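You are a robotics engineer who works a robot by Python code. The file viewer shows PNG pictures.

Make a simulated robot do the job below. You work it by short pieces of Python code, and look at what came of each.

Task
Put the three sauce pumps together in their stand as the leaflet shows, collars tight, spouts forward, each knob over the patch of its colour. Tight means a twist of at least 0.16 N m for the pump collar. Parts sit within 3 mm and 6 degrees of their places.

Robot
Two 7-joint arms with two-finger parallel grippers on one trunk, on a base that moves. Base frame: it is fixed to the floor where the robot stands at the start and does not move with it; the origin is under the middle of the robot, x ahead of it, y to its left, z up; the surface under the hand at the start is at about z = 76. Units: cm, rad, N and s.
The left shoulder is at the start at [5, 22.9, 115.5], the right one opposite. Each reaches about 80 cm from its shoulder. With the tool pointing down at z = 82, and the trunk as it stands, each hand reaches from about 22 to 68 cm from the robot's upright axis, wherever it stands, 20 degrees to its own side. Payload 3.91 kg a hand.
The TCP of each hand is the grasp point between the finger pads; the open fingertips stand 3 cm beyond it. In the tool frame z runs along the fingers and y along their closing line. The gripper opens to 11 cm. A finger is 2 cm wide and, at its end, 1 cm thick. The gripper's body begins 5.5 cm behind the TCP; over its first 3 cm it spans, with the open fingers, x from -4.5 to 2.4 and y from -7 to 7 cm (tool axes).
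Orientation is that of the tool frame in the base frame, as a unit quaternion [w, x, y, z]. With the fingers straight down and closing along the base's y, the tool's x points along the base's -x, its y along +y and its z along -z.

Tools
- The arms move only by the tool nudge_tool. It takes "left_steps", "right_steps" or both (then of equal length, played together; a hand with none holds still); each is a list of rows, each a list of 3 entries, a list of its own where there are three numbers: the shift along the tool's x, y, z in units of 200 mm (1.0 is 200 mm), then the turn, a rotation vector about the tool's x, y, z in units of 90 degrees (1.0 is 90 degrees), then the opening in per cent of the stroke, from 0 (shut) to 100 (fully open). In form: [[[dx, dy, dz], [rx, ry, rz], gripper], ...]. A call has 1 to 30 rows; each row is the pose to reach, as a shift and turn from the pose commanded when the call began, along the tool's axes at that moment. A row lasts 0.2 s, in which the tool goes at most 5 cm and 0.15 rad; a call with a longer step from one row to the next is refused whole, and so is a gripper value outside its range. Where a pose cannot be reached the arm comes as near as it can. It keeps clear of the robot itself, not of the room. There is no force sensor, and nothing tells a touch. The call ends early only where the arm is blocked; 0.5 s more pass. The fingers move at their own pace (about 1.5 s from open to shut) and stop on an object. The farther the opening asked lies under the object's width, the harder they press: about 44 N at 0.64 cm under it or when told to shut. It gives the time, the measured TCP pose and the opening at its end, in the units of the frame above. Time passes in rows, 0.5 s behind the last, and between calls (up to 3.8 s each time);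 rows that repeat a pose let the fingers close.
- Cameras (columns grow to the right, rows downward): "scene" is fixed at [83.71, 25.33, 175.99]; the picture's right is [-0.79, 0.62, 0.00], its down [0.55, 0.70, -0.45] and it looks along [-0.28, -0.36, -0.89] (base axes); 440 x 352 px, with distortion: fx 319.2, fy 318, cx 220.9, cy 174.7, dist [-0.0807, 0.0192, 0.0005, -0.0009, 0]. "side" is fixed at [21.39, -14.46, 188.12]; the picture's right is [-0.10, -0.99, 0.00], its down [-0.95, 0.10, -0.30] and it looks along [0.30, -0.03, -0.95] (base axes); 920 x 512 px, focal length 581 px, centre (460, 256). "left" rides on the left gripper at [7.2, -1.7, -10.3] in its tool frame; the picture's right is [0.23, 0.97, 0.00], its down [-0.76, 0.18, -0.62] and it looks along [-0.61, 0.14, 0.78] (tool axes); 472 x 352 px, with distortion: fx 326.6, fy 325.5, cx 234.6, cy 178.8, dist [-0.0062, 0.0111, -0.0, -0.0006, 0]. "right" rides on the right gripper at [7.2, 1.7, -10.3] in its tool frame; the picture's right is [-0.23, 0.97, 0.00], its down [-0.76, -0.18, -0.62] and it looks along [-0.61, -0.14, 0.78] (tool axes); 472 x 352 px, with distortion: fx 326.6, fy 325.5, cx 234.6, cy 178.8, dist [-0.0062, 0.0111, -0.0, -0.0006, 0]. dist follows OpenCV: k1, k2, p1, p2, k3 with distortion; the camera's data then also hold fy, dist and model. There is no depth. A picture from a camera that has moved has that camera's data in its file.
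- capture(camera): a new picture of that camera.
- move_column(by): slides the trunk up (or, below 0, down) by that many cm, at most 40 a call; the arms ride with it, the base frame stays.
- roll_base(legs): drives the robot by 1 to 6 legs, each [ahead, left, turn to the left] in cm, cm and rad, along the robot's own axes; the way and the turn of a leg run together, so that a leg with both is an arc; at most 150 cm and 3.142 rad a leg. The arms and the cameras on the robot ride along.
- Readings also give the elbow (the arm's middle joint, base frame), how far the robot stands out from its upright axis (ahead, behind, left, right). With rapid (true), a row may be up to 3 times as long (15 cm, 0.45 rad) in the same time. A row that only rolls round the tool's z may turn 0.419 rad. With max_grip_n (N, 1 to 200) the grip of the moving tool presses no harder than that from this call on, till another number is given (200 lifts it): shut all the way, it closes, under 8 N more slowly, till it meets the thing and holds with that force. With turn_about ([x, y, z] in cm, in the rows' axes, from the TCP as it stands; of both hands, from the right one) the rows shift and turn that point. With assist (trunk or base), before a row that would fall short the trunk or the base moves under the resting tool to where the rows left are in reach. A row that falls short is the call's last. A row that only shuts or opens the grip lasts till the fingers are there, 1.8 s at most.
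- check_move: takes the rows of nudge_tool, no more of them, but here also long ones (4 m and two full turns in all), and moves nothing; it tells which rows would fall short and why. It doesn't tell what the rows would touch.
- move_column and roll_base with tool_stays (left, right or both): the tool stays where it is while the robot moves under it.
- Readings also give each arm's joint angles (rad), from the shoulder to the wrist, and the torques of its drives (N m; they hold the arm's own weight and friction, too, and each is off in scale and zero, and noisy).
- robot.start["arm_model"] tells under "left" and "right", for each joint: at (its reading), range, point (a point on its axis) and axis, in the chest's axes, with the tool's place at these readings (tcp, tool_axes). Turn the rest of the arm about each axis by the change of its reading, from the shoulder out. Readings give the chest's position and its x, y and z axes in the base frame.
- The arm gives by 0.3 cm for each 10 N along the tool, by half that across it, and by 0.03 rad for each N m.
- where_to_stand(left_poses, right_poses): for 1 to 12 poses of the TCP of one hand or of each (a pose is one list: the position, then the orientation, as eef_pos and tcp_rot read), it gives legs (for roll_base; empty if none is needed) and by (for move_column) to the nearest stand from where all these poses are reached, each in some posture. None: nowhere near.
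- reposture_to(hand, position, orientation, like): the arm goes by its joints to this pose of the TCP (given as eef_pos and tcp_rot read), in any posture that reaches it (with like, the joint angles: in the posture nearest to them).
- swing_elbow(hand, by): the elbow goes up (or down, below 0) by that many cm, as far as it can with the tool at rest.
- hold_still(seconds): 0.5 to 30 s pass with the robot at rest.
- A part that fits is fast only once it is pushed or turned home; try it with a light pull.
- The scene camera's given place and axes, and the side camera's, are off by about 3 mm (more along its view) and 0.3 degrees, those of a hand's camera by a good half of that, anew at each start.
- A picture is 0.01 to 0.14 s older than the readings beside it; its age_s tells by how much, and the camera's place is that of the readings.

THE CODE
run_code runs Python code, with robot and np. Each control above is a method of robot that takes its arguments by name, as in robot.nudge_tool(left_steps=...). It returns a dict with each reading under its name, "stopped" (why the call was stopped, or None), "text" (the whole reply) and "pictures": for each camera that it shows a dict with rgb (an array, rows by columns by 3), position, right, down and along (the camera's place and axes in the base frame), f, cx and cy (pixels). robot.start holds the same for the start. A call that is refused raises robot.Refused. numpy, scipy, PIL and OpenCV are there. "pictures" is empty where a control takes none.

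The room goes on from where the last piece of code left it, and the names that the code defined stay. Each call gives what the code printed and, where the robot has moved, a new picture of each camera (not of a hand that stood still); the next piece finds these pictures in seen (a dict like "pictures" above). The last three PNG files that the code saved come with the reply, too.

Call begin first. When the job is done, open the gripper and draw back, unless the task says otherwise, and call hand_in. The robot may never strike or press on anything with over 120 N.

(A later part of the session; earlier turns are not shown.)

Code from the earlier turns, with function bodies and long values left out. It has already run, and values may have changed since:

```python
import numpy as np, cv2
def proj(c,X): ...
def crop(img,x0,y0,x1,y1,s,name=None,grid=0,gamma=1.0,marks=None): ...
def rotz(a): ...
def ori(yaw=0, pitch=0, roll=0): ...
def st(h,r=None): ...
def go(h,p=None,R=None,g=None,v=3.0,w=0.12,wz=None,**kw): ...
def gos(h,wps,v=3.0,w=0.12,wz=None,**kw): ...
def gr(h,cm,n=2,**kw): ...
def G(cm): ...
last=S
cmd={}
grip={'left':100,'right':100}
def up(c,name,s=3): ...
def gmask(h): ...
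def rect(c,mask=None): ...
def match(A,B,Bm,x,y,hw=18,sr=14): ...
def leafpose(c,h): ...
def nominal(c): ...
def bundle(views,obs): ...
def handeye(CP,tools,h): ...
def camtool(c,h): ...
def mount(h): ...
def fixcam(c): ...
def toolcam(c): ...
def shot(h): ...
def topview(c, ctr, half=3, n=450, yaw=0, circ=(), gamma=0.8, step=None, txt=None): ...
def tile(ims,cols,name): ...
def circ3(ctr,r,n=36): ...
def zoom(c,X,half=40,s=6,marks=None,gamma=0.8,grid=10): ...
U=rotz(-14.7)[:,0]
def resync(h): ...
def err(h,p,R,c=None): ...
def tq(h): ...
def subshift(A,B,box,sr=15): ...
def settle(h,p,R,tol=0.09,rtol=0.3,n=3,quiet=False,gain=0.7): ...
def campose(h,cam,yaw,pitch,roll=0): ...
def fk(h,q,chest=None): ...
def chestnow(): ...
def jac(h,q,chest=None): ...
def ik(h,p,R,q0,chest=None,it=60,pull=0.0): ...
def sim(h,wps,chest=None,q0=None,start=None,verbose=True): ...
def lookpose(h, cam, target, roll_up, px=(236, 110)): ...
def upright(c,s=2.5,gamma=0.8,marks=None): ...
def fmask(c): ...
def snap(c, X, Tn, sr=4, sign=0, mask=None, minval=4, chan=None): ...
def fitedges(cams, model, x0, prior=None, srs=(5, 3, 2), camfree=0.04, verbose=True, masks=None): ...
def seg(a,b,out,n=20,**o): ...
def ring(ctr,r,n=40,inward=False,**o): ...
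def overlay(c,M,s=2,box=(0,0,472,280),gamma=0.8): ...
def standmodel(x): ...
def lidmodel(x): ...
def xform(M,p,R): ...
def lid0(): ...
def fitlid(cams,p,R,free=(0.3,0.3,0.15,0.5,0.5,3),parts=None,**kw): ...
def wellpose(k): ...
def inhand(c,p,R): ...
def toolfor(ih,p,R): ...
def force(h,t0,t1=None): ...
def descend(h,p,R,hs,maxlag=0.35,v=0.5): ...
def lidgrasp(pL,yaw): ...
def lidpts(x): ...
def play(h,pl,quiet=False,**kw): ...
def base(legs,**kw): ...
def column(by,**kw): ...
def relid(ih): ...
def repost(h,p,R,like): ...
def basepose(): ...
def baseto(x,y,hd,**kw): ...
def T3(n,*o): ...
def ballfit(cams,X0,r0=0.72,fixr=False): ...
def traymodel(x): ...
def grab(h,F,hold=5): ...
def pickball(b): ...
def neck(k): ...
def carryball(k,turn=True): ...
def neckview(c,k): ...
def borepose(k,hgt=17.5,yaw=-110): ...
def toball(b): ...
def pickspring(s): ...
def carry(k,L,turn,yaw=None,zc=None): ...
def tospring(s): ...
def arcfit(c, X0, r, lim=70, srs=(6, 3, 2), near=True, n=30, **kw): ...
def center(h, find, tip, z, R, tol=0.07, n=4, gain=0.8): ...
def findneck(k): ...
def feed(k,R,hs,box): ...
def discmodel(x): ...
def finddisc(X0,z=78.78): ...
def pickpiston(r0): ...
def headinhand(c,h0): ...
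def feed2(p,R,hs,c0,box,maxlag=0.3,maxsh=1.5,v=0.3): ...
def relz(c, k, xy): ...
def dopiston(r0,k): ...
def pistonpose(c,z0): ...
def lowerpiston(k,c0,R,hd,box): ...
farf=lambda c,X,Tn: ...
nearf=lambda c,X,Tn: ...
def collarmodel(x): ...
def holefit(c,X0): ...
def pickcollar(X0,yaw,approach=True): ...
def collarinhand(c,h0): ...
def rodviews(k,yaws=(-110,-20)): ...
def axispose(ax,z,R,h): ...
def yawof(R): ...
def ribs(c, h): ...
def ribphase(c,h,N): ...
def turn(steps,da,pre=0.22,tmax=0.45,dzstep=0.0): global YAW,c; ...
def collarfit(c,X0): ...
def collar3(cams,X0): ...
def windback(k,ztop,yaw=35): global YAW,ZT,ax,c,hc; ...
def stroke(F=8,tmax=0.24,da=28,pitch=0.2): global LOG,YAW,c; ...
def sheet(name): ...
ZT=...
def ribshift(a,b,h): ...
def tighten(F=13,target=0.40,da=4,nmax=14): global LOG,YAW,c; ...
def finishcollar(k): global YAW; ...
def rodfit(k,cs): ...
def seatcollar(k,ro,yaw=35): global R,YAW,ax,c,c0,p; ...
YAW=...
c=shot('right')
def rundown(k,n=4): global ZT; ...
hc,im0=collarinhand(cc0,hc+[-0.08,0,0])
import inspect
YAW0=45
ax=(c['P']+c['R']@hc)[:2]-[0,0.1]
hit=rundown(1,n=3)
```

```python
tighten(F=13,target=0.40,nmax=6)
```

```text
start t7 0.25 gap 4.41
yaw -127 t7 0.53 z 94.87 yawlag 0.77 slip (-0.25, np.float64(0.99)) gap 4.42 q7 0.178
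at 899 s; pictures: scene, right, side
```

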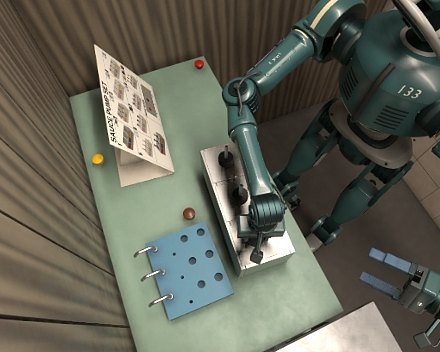

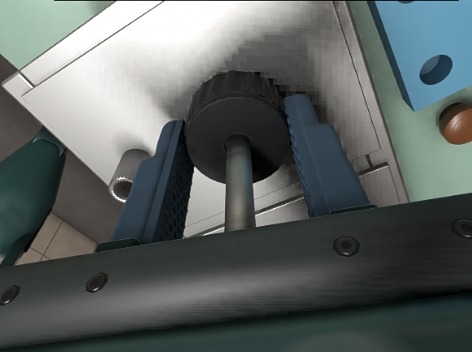

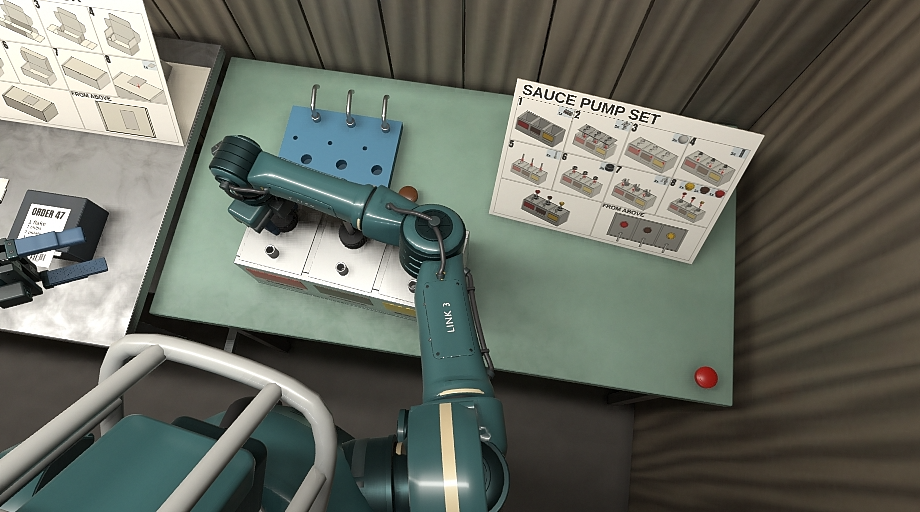

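```python
X=finishcollar(1); st('right')
```

```text
COLLAR [61.47 12.61 93.52] no-load t7 [0.08, 0.08, 0.12, -0.01, 0.07, 0.08] 0.07
right t 908.4 p [ 61.48  12.53 106.82] err [ 0.   -0.01 -0.18] rerr [-0.2 -0.2 -0.1] gap 5.83 q [1.401, -0.026, -1.159, 1.199, -1.895, 1.887, 2.782]
at 908 s; pictures: scene, right, side
```

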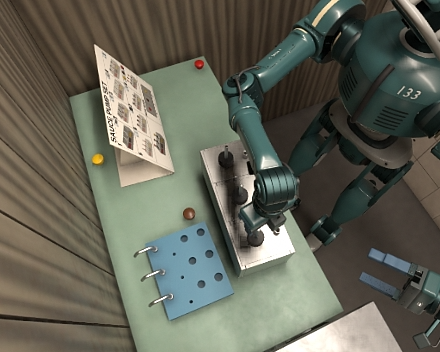

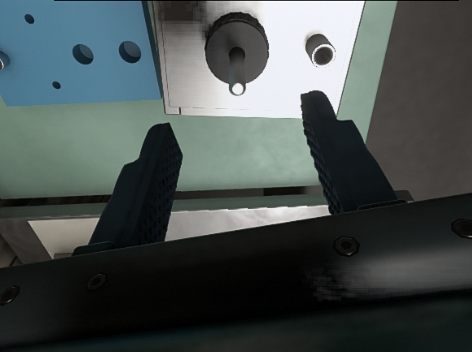

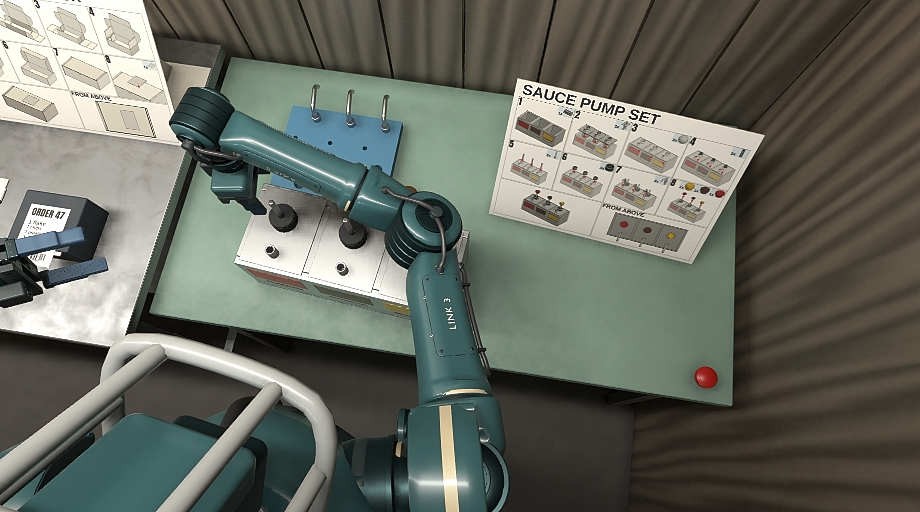

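```python
print(YAW)
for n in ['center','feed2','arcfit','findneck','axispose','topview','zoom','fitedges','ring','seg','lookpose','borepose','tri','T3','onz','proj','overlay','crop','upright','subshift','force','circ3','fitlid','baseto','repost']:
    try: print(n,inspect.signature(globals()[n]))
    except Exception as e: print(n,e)
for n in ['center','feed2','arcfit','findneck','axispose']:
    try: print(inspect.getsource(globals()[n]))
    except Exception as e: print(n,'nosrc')
PORT0={-1:np.array([46.7,-9.2,92.72]),0:np.array([51.1,2.8,92.72]),1:np.array([55.4,14.7,92.72])}
wps=[(PORT0[k]+[0,0,13],ori(-200)) for k in (1,0,-1)]
sim('right',wps)
```

```text
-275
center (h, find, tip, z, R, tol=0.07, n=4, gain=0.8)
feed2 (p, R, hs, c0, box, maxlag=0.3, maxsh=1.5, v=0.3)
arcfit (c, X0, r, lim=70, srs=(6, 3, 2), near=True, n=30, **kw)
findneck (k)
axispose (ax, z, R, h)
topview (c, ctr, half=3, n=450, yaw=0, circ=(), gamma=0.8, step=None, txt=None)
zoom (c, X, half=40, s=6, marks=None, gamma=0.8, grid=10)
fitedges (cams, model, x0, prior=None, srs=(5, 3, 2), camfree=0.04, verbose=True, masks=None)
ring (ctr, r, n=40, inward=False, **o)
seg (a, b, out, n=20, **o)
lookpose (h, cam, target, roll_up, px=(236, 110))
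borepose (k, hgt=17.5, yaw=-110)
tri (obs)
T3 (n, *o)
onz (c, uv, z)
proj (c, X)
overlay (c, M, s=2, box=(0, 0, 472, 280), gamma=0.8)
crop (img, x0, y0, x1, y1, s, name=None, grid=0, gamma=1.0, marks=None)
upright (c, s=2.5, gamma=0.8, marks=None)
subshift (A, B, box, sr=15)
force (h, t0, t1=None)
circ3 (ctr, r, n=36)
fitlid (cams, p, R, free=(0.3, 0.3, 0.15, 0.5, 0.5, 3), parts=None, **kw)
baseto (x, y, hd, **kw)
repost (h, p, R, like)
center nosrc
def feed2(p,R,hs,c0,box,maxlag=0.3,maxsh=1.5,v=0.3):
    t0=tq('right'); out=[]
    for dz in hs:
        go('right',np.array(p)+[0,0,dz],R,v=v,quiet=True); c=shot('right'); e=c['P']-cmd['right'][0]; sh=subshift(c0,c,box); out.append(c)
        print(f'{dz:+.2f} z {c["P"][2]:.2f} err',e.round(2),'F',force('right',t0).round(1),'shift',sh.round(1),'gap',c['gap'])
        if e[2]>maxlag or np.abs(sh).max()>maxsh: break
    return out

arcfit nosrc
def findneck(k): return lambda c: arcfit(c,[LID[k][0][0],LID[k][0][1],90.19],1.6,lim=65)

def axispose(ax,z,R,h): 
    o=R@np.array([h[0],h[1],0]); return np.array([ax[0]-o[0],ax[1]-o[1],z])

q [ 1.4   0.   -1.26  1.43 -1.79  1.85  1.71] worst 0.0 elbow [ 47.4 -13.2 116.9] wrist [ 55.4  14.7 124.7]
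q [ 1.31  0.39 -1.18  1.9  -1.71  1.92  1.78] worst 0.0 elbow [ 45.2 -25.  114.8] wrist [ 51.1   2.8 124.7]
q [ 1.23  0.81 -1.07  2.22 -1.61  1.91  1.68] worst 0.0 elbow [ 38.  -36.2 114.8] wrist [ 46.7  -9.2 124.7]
at 908 s; pictures: none, as the robot has not moved
```

```python
gr('right',8,n=2,quiet=True)
PV={}
def pv(k,y):
    R=ori(y); go('right',PORT0[k]+[0,0,11]+1.5*rotz(y)[:,0],R,v=3,w=0.14,quiet=True); return shot('right')
PV[1]=[pv(1,-275),pv(1,-200)]
PV[0]=[pv(0,-200),pv(0,-110)]
PV[-1]=[pv(-1,-110),pv(-1,-200)]
st('right')
tile([topview(c,PORT0[k],half=1.5,n=330,yaw=0,circ=(0.5,0.9),step=0.5) for j in (0,1) for k in (1,0,-1) for c in [PV[k][j]]],3,'a.png')
```

```text
right t 921.1 p [ 45.33  -8.46 103.63] err [ 0.04  0.23 -0.09] rerr [-0.2 -0.1 -0. ] gap 8.05 q [1.447, 0.869, -1.386, 2.272, -1.576, 1.693, 1.733]
at 921 s; pictures: scene, right, side, a.png
```

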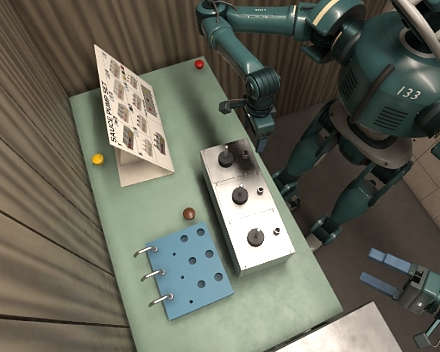

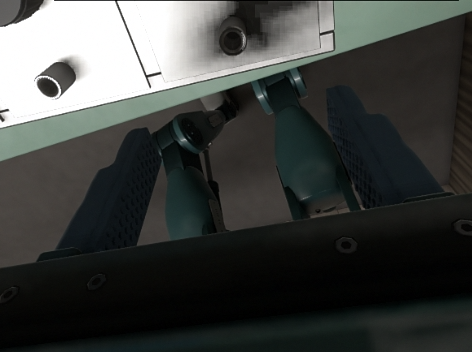

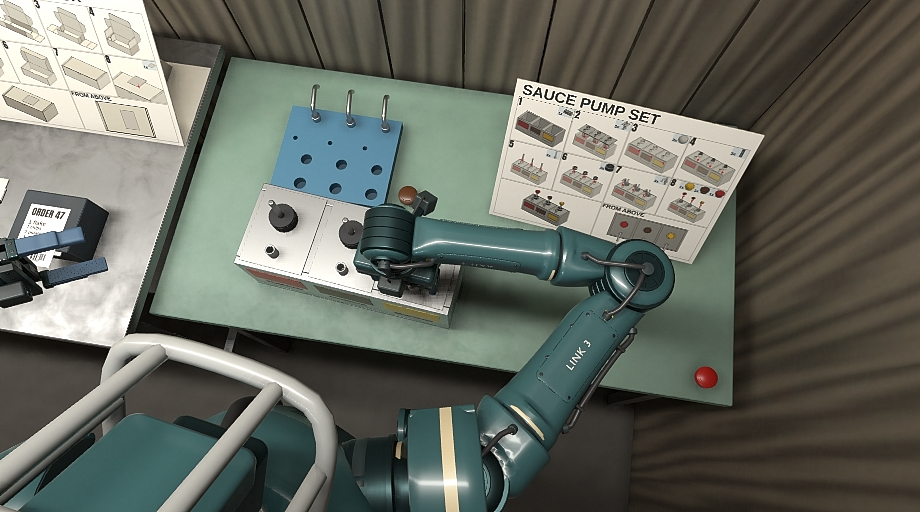

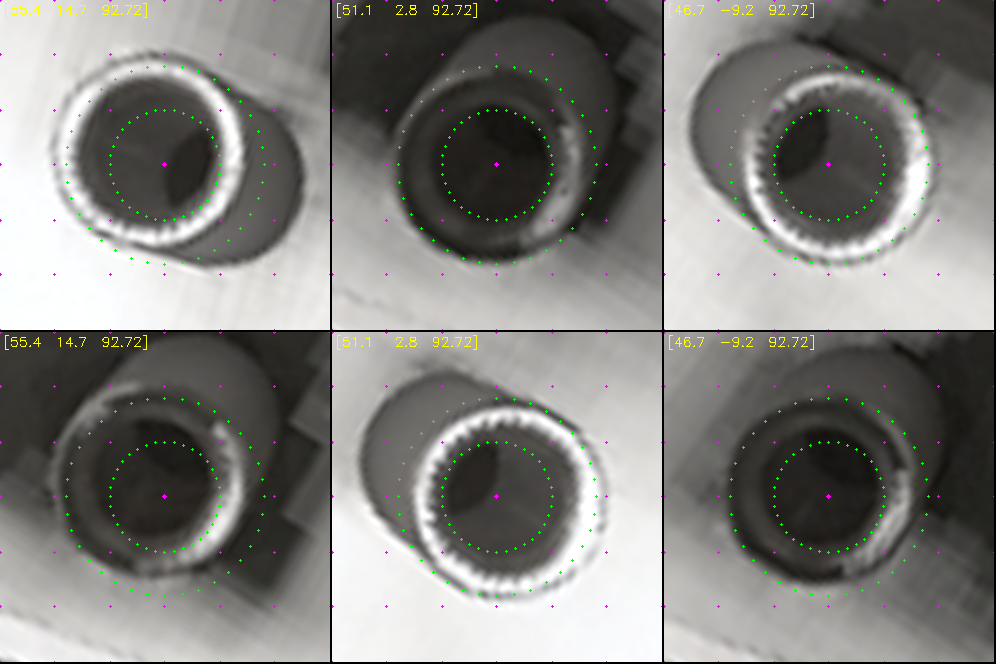

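```python
PORT={1:np.array([55.53,14.84,92.72]),0:np.array([51.07,2.77,92.72]),-1:np.array([46.7,-9.2,92.72])}
print({k:(v if not isinstance(v,(dict,str)) else '..') for k,v in last.items()})
import dis
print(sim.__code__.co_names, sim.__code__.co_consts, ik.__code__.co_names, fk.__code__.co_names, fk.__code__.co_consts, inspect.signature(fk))
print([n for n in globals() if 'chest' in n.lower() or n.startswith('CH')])
```

```text
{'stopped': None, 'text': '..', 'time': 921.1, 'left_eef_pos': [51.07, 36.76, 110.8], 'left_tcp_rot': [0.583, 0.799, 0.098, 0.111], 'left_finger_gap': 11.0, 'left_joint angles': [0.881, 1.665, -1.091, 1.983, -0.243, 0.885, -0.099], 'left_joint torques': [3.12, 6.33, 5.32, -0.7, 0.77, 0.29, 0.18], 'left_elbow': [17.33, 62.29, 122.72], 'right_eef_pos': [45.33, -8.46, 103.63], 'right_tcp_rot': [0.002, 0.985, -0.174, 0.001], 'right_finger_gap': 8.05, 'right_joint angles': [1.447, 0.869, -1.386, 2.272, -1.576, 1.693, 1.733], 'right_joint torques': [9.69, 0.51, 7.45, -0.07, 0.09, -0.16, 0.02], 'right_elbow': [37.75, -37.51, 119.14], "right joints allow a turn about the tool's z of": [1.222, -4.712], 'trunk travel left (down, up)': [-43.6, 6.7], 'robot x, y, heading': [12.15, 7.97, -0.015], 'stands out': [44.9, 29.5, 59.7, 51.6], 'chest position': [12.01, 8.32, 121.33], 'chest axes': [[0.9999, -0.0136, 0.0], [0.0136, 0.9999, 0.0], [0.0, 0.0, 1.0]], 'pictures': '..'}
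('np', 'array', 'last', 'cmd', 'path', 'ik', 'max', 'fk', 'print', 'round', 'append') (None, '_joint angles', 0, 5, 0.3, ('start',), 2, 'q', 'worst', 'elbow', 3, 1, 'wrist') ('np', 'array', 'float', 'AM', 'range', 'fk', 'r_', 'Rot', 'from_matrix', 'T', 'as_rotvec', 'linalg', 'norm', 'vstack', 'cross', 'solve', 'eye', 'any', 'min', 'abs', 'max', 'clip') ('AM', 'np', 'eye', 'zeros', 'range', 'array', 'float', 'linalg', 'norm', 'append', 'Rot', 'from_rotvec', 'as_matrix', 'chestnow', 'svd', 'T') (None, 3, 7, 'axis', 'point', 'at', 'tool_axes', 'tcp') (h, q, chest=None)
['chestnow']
at 921 s; pictures: none, as the robot has not moved
```

```python
print(chestnow())
SP0={-1:np.array([84.9,-5.42,79.8]),0:np.array([86.93,1.71,79.8]),1:np.array([88.9,9.0,79.8])}
def CHs(x,y,hd,z): return (np.array([x,y,z],float),rotz(hd))
for b in [(17,19,25,116),(17,19,15,118),(17,17,20,118)]:
    print(b)
    wps=[(np.array([55,0,106.]),ori(-110)),(np.array([70,0,104.]),ori(-15))]+[(SP0[k]+[0,0,dz],ori(-15)) for k,dz in ((1,12),(1,3),(-1,3),(-1,24))]+[(PORT[1]+[0,0,12],ori(-200)),(PORT[1]+[0,0,4],ori(-200)),(PORT[0]+[0,0,4],ori(-200)),(PORT[-1]+[0,0,4],ori(-200))]
    sim('right',wps,chest=CHs(*b))
```

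```text
(array([ 12.01,   8.32, 121.33]), array([[ 1.   ,  0.014,  0.   ],
       [-0.014,  1.   ,  0.   ],
       [ 0.   ,  0.   ,  1.   ]]))
(17, 19, 25, 116)
q [ 1.94  1.59 -1.54  2.41 -1.27  1.84  0.08] worst 3.55 elbow [ 45.5 -27.2 116.5] wrist [ 55.  -0. 125.]
q [ 1.82  1.35 -1.63  1.87 -1.46  1.73 -1.92] worst 0.0 elbow [ 51.4 -23.1 118. ] wrist [ 70.  -0. 123.]
q [ 1.53  0.63 -1.7   0.71 -1.47  1.44 -2.37] worst 0.01 elbow [ 62.   -3.8 114.6] wrist [ 88.9   9.  110.8]
q [ 1.36  0.53 -1.7   0.51 -1.45  1.29 -2.46] worst 0.02 elbow [ 61.6  -0.8 109.8] wrist [ 88.9   9.  101.8]
q [ 1.35  1.   -1.72  0.97 -1.48  1.23 -2.48] worst 0.01 elbow [ 58.1 -14.7 111.7] wrist [ 84.9  -5.4 101.8]
q [ 1.77  1.07 -1.65  1.08 -1.53  1.69 -2.43] worst 0.0 elbow [ 57.2 -16.4 119.1] wrist [ 84.9  -5.4 122.8]
q [ 1.56  0.62 -1.09  2.48 -1.25  1.98 -2.97] worst 18.53 elbow [ 62.   -3.5 116.7] wrist [ 43.1  18.  126. ]
q [ 2.4   0.33 -2.54  2.48 -2.09  0.87 -2.97] worst 18.18 elbow [ 54.4   1.2 136.7] wrist [ 46.8  17.6 112.7]
q [ 2.11  0.16 -2.54  2.48 -1.81  1.09 -2.97] worst 17.29 elbow [ 57.6   8.4 130.3] wrist [ 43.   18.  105.8]
q [ 1.66  0.41 -2.54  2.48 -1.86  1.58 -2.97] worst 23.17 elbow [ 62.2   2.3 116.9] wrist [40.8 13.7 99.2]
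(17, 19, 15, 118)
q [ 1.56  1.3  -1.28  2.31 -1.38  1.78  0.07] worst 2.2 elbow [ 45.  -27.6 118.5] wrist [ 55.  -0. 125.]
q [ 1.5   1.05 -1.33  1.73 -1.57  1.76 -1.94] worst 0.0 elbow [ 50.9 -22.5 117.3] wrist [ 70.  -0. 123.]
q [ 1.43  0.26 -1.44  0.36 -1.71  1.47 -2.52] worst 1.32 elbow [ 58.5   0.  114. ] wrist [ 87.1   8.7 110.9]
q [ 1.29  0.26 -1.51  0.36 -1.66  1.3  -2.51] worst 2.98 elbow [ 57.6  -0.1 109.7] wrist [ 85.4   8.4 102. ]
q [ 1.27  0.6  -1.54  0.59 -1.59  1.29 -2.63] worst 1.16 elbow [ 56.5 -10.6 110.2] wrist [ 84.9  -5.4 101.8]
q [ 1.64  0.73 -1.52  0.83 -1.6   1.68 -2.52] worst 0.01 elbow [ 56.3 -14.  119.7] wrist [ 84.9  -5.4 122.8]
q [ 2.66  0.15 -2.54  2.48 -2.21  0.54 -2.97] worst 12.92 elbow [ 44.   -1.2 144.5] wrist [ 44.9  14.2 118.7]
q [ 2.35  0.15 -2.54  2.48 -2.26  0.71 -2.97] worst 11.59 elbow [ 50.9   0.6 138.6] wrist [ 44.2  14.  112.5]
q [ 2.08  0.16 -2.54  2.48 -2.1   1.07 -2.97] worst 15.22 elbow [ 55.5   1.7 131.5] wrist [ 42.1  13.4 107.3]
q [ 1.8   0.23 -2.54  2.48 -1.91  1.44 -2.97] worst 21.25 elbow [ 58.3   0.1 123.2] wrist [ 39.5  11.9 102.9]
(17, 17, 20, 118)
q [ 1.63  1.38 -1.34  2.37 -1.35  1.76  0.15] worst 3.63 elbow [ 47.1 -28.4 118.9] wrist [ 55.  -0. 125.]
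q [ 1.55  1.16 -1.38  1.81 -1.54  1.73 -1.88] worst 0.0 elbow [ 52.4 -23.8 118. ] wrist [ 70.  -0. 123.]
q [ 1.44  0.29 -1.46  0.29 -1.67  1.47 -2.54] worst 0.02 elbow [ 60.1   0.9 114.1] wrist [ 88.9   9.  110.8]
q [ 1.29  0.33 -1.53  0.36 -1.62  1.3  -2.49] worst 1.54 elbow [ 59.4  -0.5 109.8] wrist [ 86.9   8.6 101.9]
q [ 1.24  0.77 -1.52  0.8  -1.61  1.28 -2.5 ] worst 0.02 elbow [ 57.5 -14.1 110.5] wrist [ 84.9  -5.4 101.8]
q [ 1.62  0.88 -1.48  0.99 -1.62  1.69 -2.42] worst 0.0 elbow [ 57.3 -16.7 119.2] wrist [ 84.9  -5.4 122.8]
q [ 2.61  0.26 -2.54  2.48 -2.19  0.62 -2.97] worst 13.21 elbow [ 47.6  -3.7 143.2] wrist [ 46.2  13.7 118.8]
q [ 2.31  0.25 -2.54  2.48 -2.26  0.78 -2.97] worst 11.51 elbow [ 53.8  -0.9 137.3] wrist [ 45.4  13.6 112.4]
q [ 2.17  0.06 -2.54  2.48 -1.91  0.94 -2.97] worst 14.55 elbow [ 54.6   5.6 134.2] wrist [ 42.2  14.5 108.4]
q [ 1.76  0.27 -2.54  2.48 -1.89  1.44 -2.97] worst 20.71 elbow [ 60.1   0.7 122.2] wrist [ 40.1  11.4 102.5]
at 921 s; pictures: none, as the robot has not moved
```

```python
def chestto(z):
    d=z-last['chest position'][2]
    if abs(d)>0.7: column(round(d,1))
def relpose(xy,z,yaw):
    x,y,hd=last['robot x, y, heading']; hd=np.degrees(hd)
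    return np.array([x,y,0])+rotz(hd)@np.array([xy[0],xy[1],z]),ori(yaw+hd)
wps=[(np.array([47,-8.5,108.]),ori(-200)),(np.array([56,-11,108.]),ori(-110)),relpose((56,-21),108,-40)]
sim('right',wps)
gos('right',wps,v=3,w=0.14); st('right')
baseto(17,19,25); st('right'); st('left'); print(last['chest position'])
```

```text
q [ 1.53  0.84 -1.32  2.19 -1.46  1.76  1.7 ] worst 0.0 elbow [ 38.5 -36.7 121. ] wrist [ 47.   -8.5 127. ]
q [ 1.51  0.78 -1.31  1.85 -1.55  1.79 -0.17] worst 0.0 elbow [ 39.8 -35.4 120.5] wrist [ 56. -11. 127.]
q [ 1.56  0.58 -1.36  1.27 -1.64  1.76 -1.76] worst 0.0 elbow [ 43.4 -30.5 121.4] wrist [ 67.8 -13.9 127. ]
right t 926.3 p [ 68.09 -13.99 108.22] err [ 0.26 -0.12  0.22] rerr [-0.2  0.1 -0.1] gap 8.05 q [1.553, 0.574, -1.353, 1.253, -1.653, 1.768, -1.773] 
right t 926.3 p [ 68.09 -13.99 108.22] err [ 0.26 -0.12  0.22] rerr [-0.2  0.1 -0.1] gap 8.05 q [1.553, 0.574, -1.353, 1.253, -1.653, 1.768, -1.773] 
base [16.45, 18.78, 0.429] [17.04, 18.85, 121.68] None []
right t 929.2 p [ 77.08  22.71 108.16] err [0. 0. 0.] rerr [0. 0. 0.] gap 8.05 q [1.555, 0.576, -1.353, 1.258, -1.653, 1.768, -1.768] 
left t 929.2 p [ 40.38  61.16 110.81] err [0. 0. 0.] rerr [0. 0. 0.] gap 11.0 q [0.881, 1.665, -1.093, 1.983, -0.243, 0.883, -0.105] 
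[17.04, 18.85, 121.68]
at 929 s; pictures: scene, right, left, side
```

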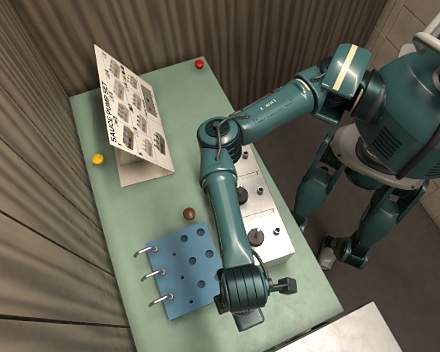

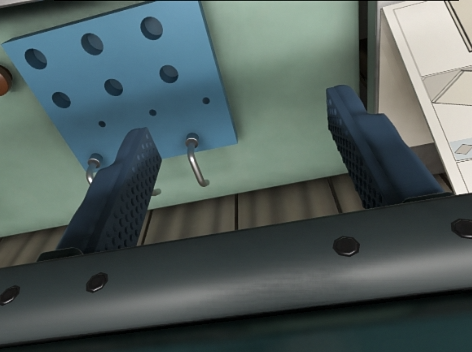

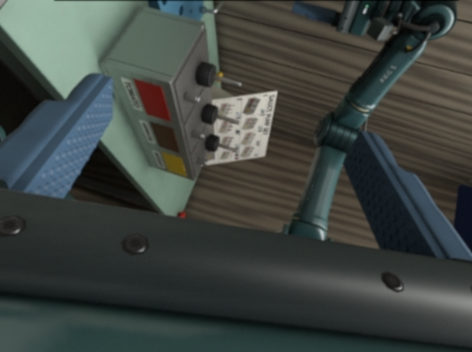

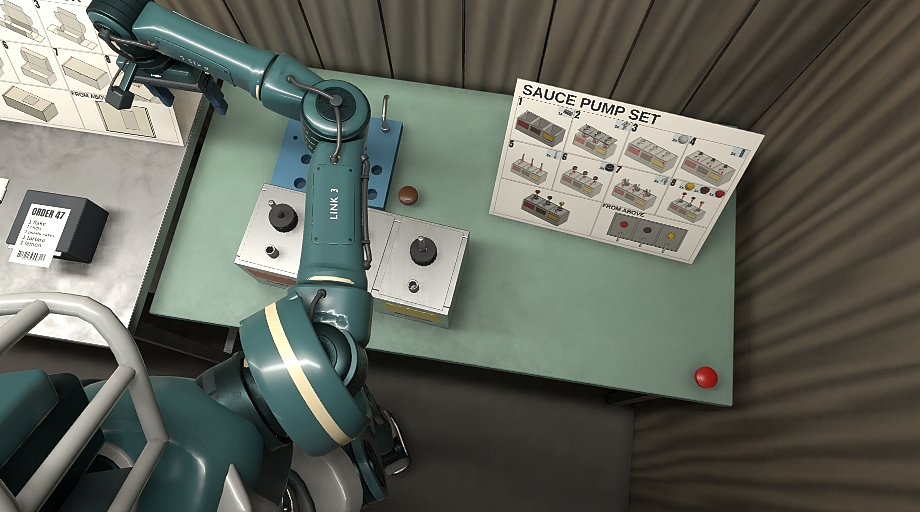

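```python
go('right',[82,12,104],ori(-15),v=3,quiet=True); chestto(116); st('right')
gr('right',11,n=3,quiet=True)
wps=[(SP0[1]+[0,0,12],ori(-15)),(SP0[1]+[0,0,12]+1.5*U,ori(-105)),(SP0[0]+[0,0,12]+1.5*U,ori(-105)),(SP0[-1]+[0,0,12]+1.5*U,ori(-105)),(SP0[-1]+[0,0,12],ori(-15)),(SP0[0]+[0,0,12],ori(-15))]
sim('right',wps)
SV=[]
for p_,R_ in wps:
    go('right',p_,R_,v=3,w=0.14,quiet=True); SV.append(shot('right'))
st('right')
tile([crop(c['rgb'],60,0,412,230,1.8,gamma=0.8) for c in SV],3,'a.png')
```

```text
column [16.84, 18.95, 115.78] None
right t 932.0 p [82.09 12.22 98.65] err [0. 0. 0.] rerr [0. 0. 0.] gap 8.05 q [1.485, 0.78, -1.361, 1.21, -1.682, 1.688, -2.035] 
q [ 1.42  0.6  -1.39  0.68 -1.72  1.53 -2.39] worst 0.01 elbow [ 61.5  -3.4 112.2] wrist [ 88.9   9.  110.8]
q [ 1.43  0.51 -1.36  0.47 -1.76  1.53 -0.93] worst 0.02 elbow [ 61.8  -0.5 112.4] wrist [ 90.3   8.6 110.8]
q [ 1.38  0.79 -1.34  0.8  -1.73  1.55 -0.88] worst 0.01 elbow [ 60.2  -9.2 111.8] wrist [ 88.4   1.3 110.8]
q [ 1.34  0.99 -1.32  0.96 -1.7   1.54 -0.93] worst 0.0 elbow [ 57.7 -15.  112. ] wrist [ 86.3  -5.8 110.8]
q [ 1.34  1.05 -1.36  1.07 -1.68  1.53 -2.44] worst 0.01 elbow [ 56.9 -16.4 112.3] wrist [ 84.9  -5.4 110.8]
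q [ 1.38  0.85 -1.37  0.93 -1.71  1.54 -2.38] worst 0.0 elbow [ 59.7 -10.9 112. ] wrist [ 86.9   1.7 110.8]
right t 943.3 p [86.81  1.87 91.76] err [-0.12  0.16 -0.04] rerr [-0.1  0.1 -0.2] gap 11.01 q [1.365, 0.848, -1.353, 0.944, -1.719, 1.548, -2.368]
at 943 s; pictures: scene, right, left, side, a.png
```

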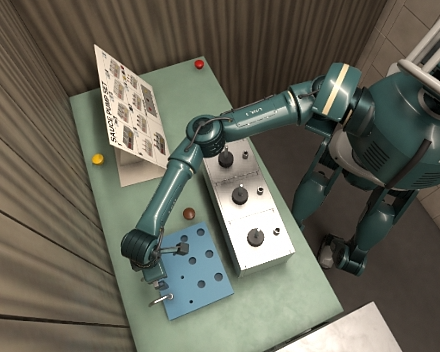

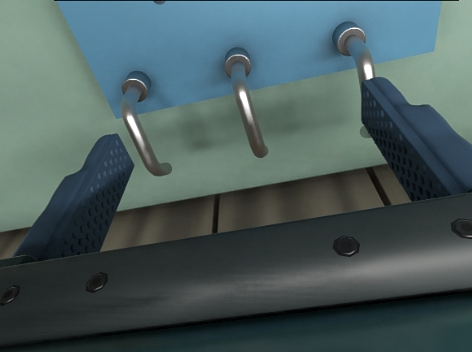

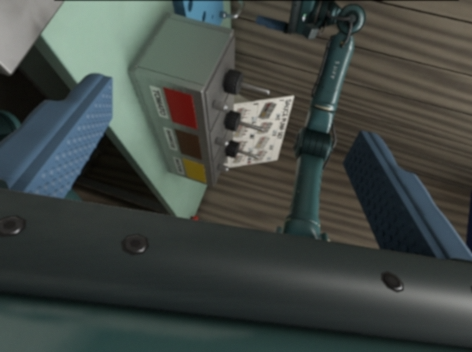

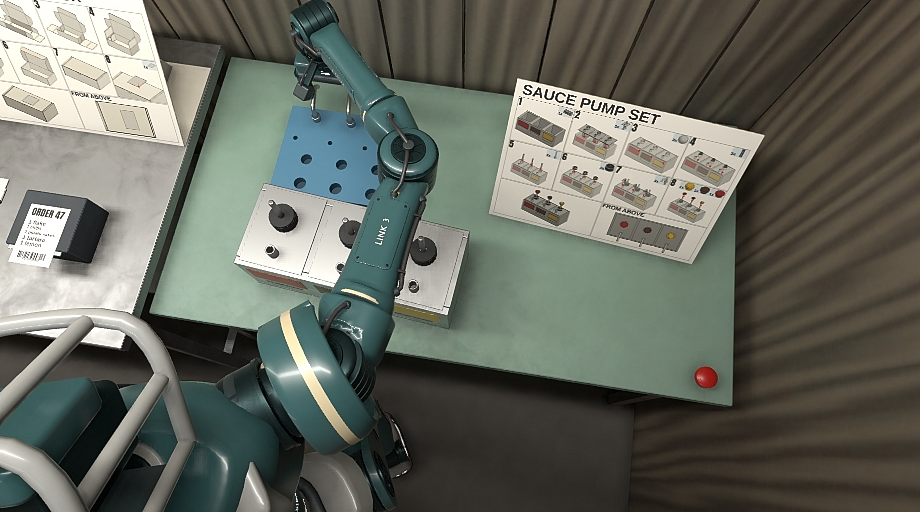

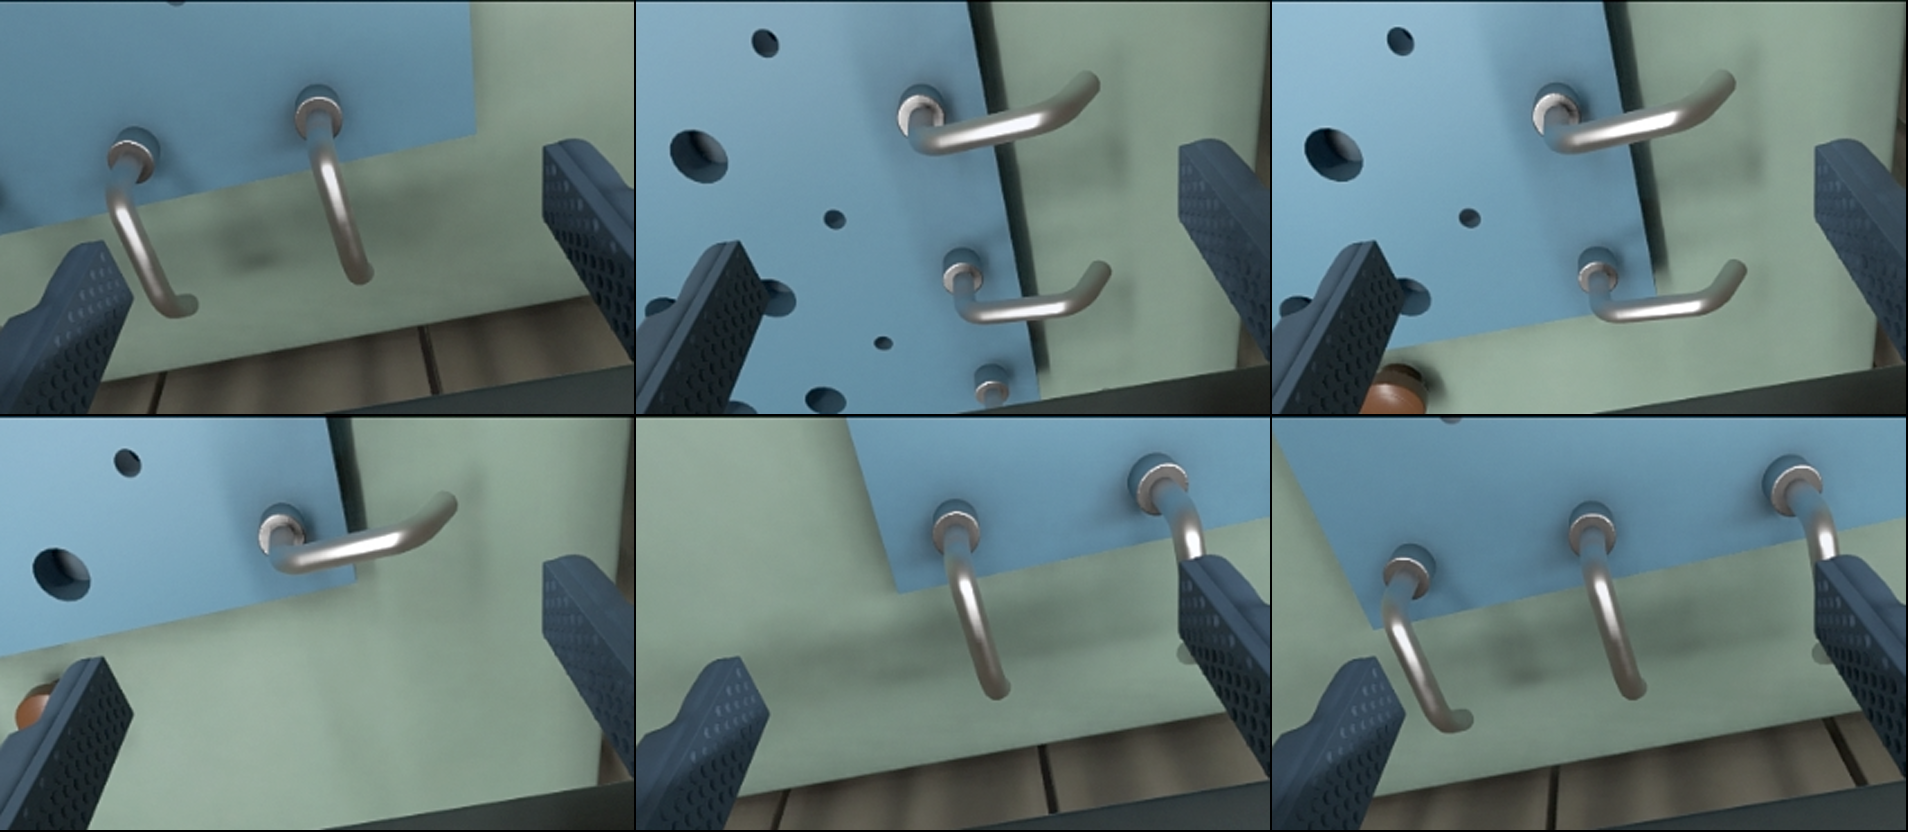

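```python
print(ring([0,0,0],1.0,n=8).keys() if isinstance(ring([0,0,0],1.0,n=8),dict) else type(ring([0,0,0],1.0,n=8)))
def planeview(c,O,e1,e2,a,b,ppc=50,gamma=0.8,step=1.0):
    # picture of the plane O + s*e1 + t*e2, s in a, t in b (t up)
    s=np.arange(a[0],a[1],1/ppc); t=np.arange(b[1],b[0],-1/ppc)
    S,T_=np.meshgrid(s,t); X=np.array(O)[None,:]+S.reshape(-1,1)*np.array(e1)+T_.reshape(-1,1)*np.array(e2)
    uv=np.asarray(proj(c,X)).reshape(len(t),len(s),2).astype(np.float32)
    im=cv2.remap(c['rgb'],uv[...,0],uv[...,1],cv2.INTER_CUBIC); im=(255*(im/255.)**gamma).astype(np.uint8).copy()
    if step:
        for x in np.arange(np.ceil(a[0]/step)*step,a[1],step):
            for y in np.arange(np.ceil(b[0]/step)*step,b[1],step):
                cv2.circle(im,(int(round((x-a[0])*ppc)),int(round((b[1]-y)*ppc))),3 if (abs(x)<1e-6 and abs(y)<1e-6) else 1,(255,0,255),-1)
    return im
Z=np.array([0,0,1.])
ims=[topview(c,SP0[k],half=1.5,n=300,yaw=0,circ=(0.5,0.9),step=0.5) for k,c in ((1,SV[0]),(0,SV[5]),(-1,SV[4]),(1,SV[1]),(0,SV[2]),(-1,SV[3]))]
tile(ims,3,'a.png')
e1=rotz(-15.4)[:,0]
tile([planeview(SV[1],SP0[1],e1,Z,(-2,9),(-3,7)),planeview(SV[1],SP0[0],e1,Z,(-2,9),(-3,7)),planeview(SV[2],SP0[-1],e1,Z,(-2,9),(-3,7))],3,'b.png')
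```

```text
<class 'tuple'>
at 943 s; pictures: a.png, b.png
```

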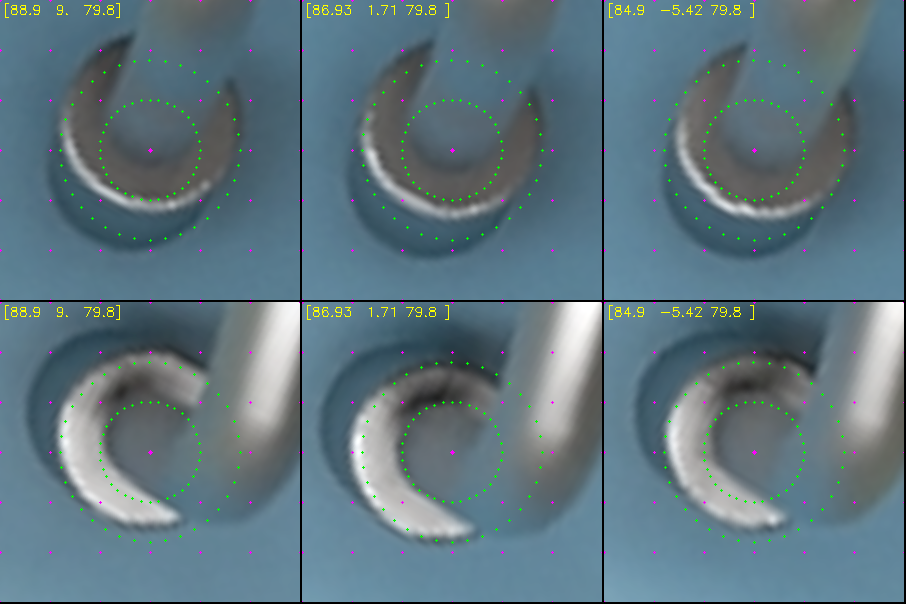

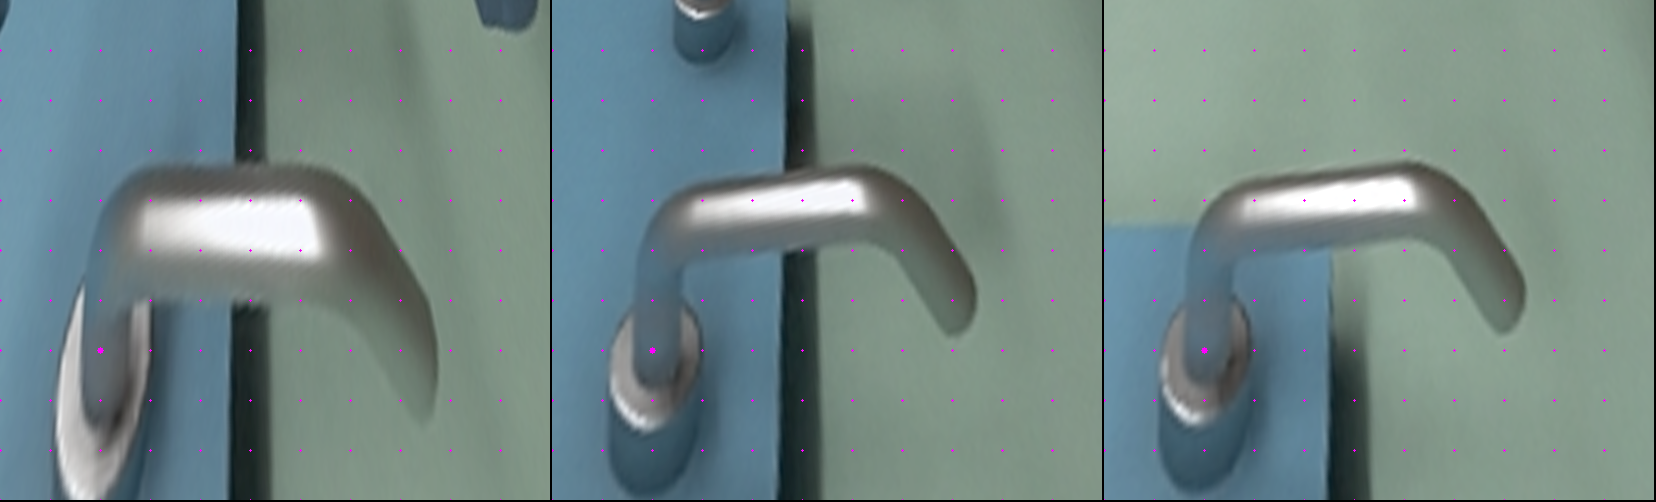

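```python
SP={1:np.array([89.07,9.05,80.05]),0:np.array([87.08,1.79,80.05]),-1:np.array([85.08,-5.42,80.05])}
ys=-15.4; R=ori(ys); k=-1
go('right',SP[k]+[0,0,10]+0.55*e1,R,g=G(3.2),v=3,quiet=True); gr('right',3.2,n=3,quiet=True)
go('right',SP[k]+[0,0,7]+0.55*e1,R,v=1.5,quiet=True); settle('right',SP[k]+[0,0,7]+0.55*e1,R,n=2); c=shot('right'); st('right')
X,q=arcfit(c,[SP[k][0],SP[k][1],78.55],0.9,lim=70); print(X,q)
X2,q=arcfit(c,SP[k],0.9,lim=80); print(X2,q)
tile([zoom(c,SP[k]+[0,0,1],half=90,s=4,gamma=0.8,marks=np.vstack([circ3(X,0.9,18),circ3(X2,0.9,18)]))],1,'a.png')
```

```text
settle 1 err [-0.03  0.05 -0.07] [-0.06  0.23 -0.23]
right t 947.1 p [85.62 -5.57 87.04] err [ 0.01 -0.   -0.01] rerr [ 0.   0.2 -0.2] gap 5.29 q [1.248, 0.99, -1.346, 0.969, -1.689, 1.436, -2.475] 
[85.011 -5.424 78.55 ] 0.05630179803753999
[85.127 -5.447 80.05 ] 0.3997608148269157
at 947 s; pictures: scene, right, side, a.png
```

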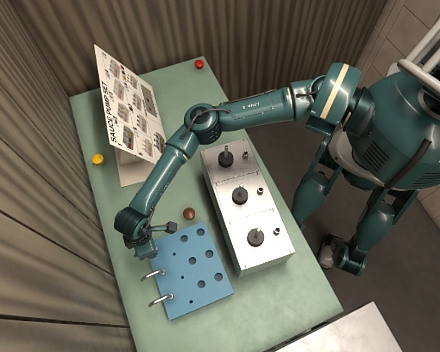

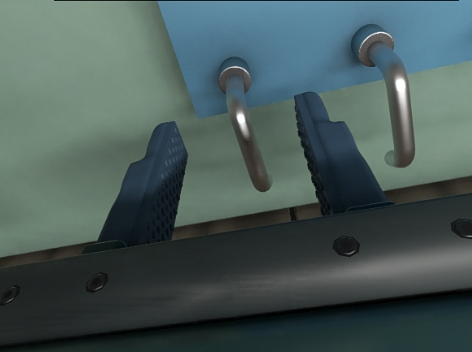

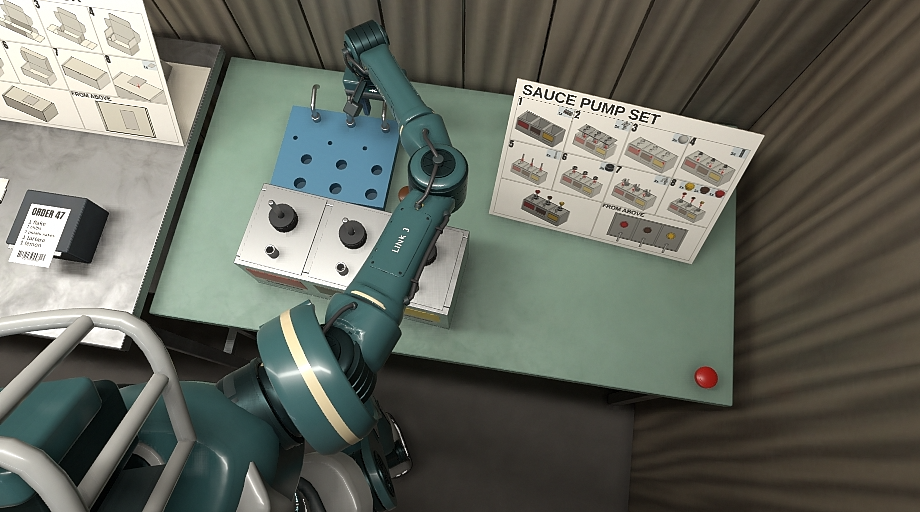

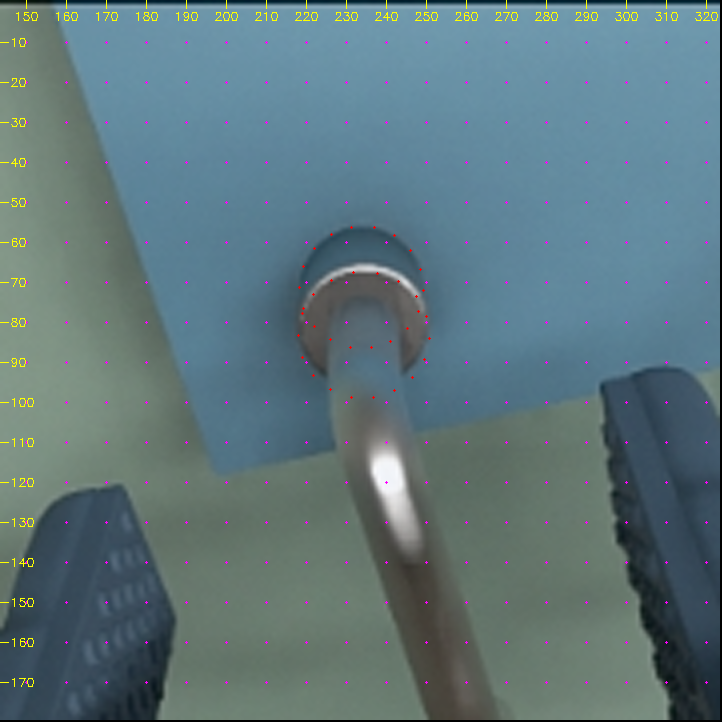

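```python
print(grip)
gr('right',3.0,n=4,quiet=True); print(last['right_finger_gap'])
SP[-1][:2]=[85.02,-5.43]
pg=SP[k]+[0,0,3.3]+0.55*e1
go('right',pg+[0,0,1.2],R,v=1,quiet=True); go('right',pg,R,v=0.5,quiet=True); settle('right',pg,R,n=2); c=shot('right'); st('right')
def tl(c,X): return c['R'].T@(np.array(X)-c['P'])
X,q=arcfit(c,[SP[k][0],SP[k][1],78.55],0.9,lim=70); print(X,q,tl(c,X))
tile([zoom(c,SP[k]+[0,0,1],half=90,s=4,gamma=0.8,marks=np.vstack([circ3(X,0.9,18)]+[c['P']+c['R']@[x,0,z] for x,z in ((-1,3),(0,3),(1,3))]+[c['P']+c['R']@[x,0,0.7] for x in (-1,-2,-3,-4)]))],1,'a.png')
```

```text
{'left': 100, 'right': 29.090909090909093}
3.05
settle 2 err [-0.1   0.02 -0.04] [-0.11  0.11 -0.14]
right t 953.1 p [85.46 -5.64 83.24] err [-0.09 -0.06 -0.11] rerr [-0.1  0.1 -0.1] gap 3.05 q [1.183, 0.956, -1.353, 0.915, -1.686, 1.36, -2.498] 
[85.009 -5.512 78.55 ] 0.055790580221708574 [ 0.428 -0.064  4.76 ]
at 953 s; pictures: scene, right, side, a.png
```

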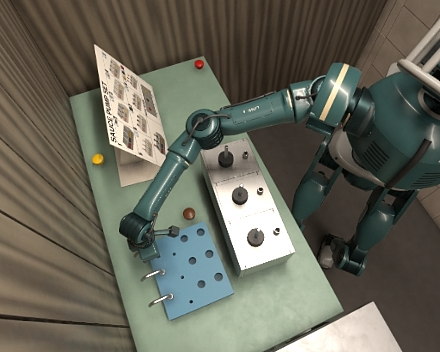

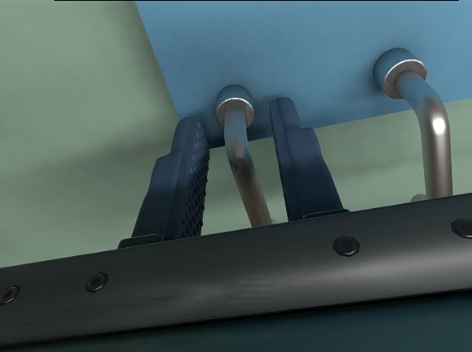

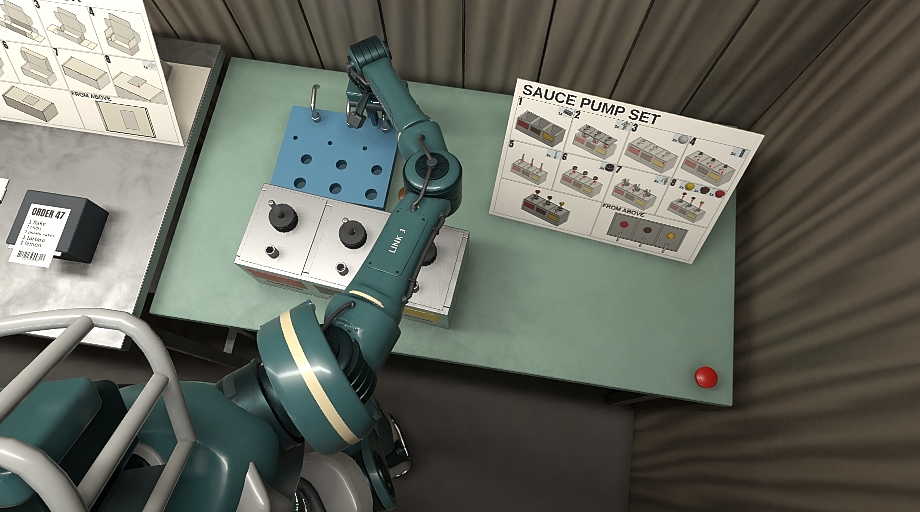

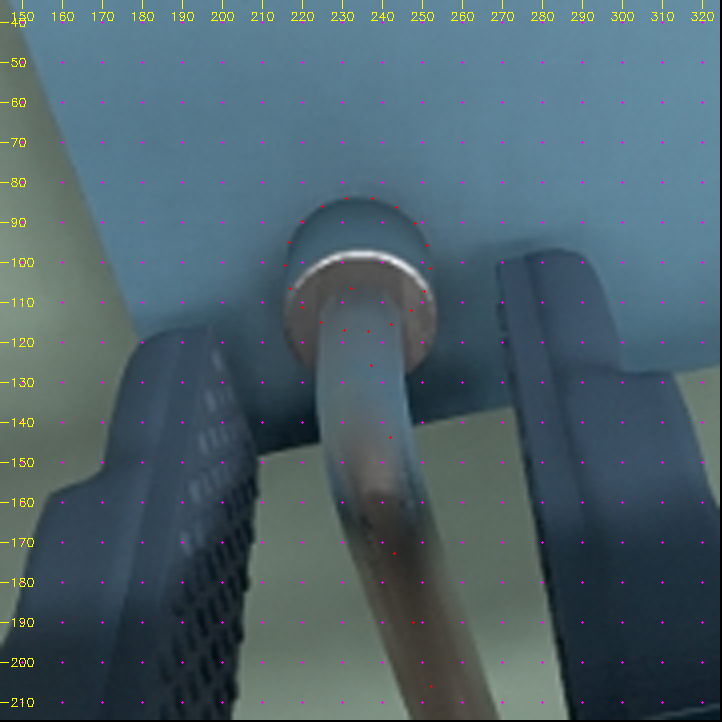

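```python
e2=rotz(-15.4)[:,1]
def tv(c,k,z): return planeview(c,[SP[k][0],SP[k][1],z],-e2,e1,(-2.5,2.5),(-1.5,7.5),ppc=60,step=0.5)
tile([tv(c,-1,82.7),tv(SV[4],-1,82.7),tv(SV[5],-1,82.7),tv(SV[3],-1,82.7),tv(SV[2],-1,82.7),tv(SV[1],-1,82.7)],6,'a.png')
```

```text
at 953 s; pictures: a.png
```

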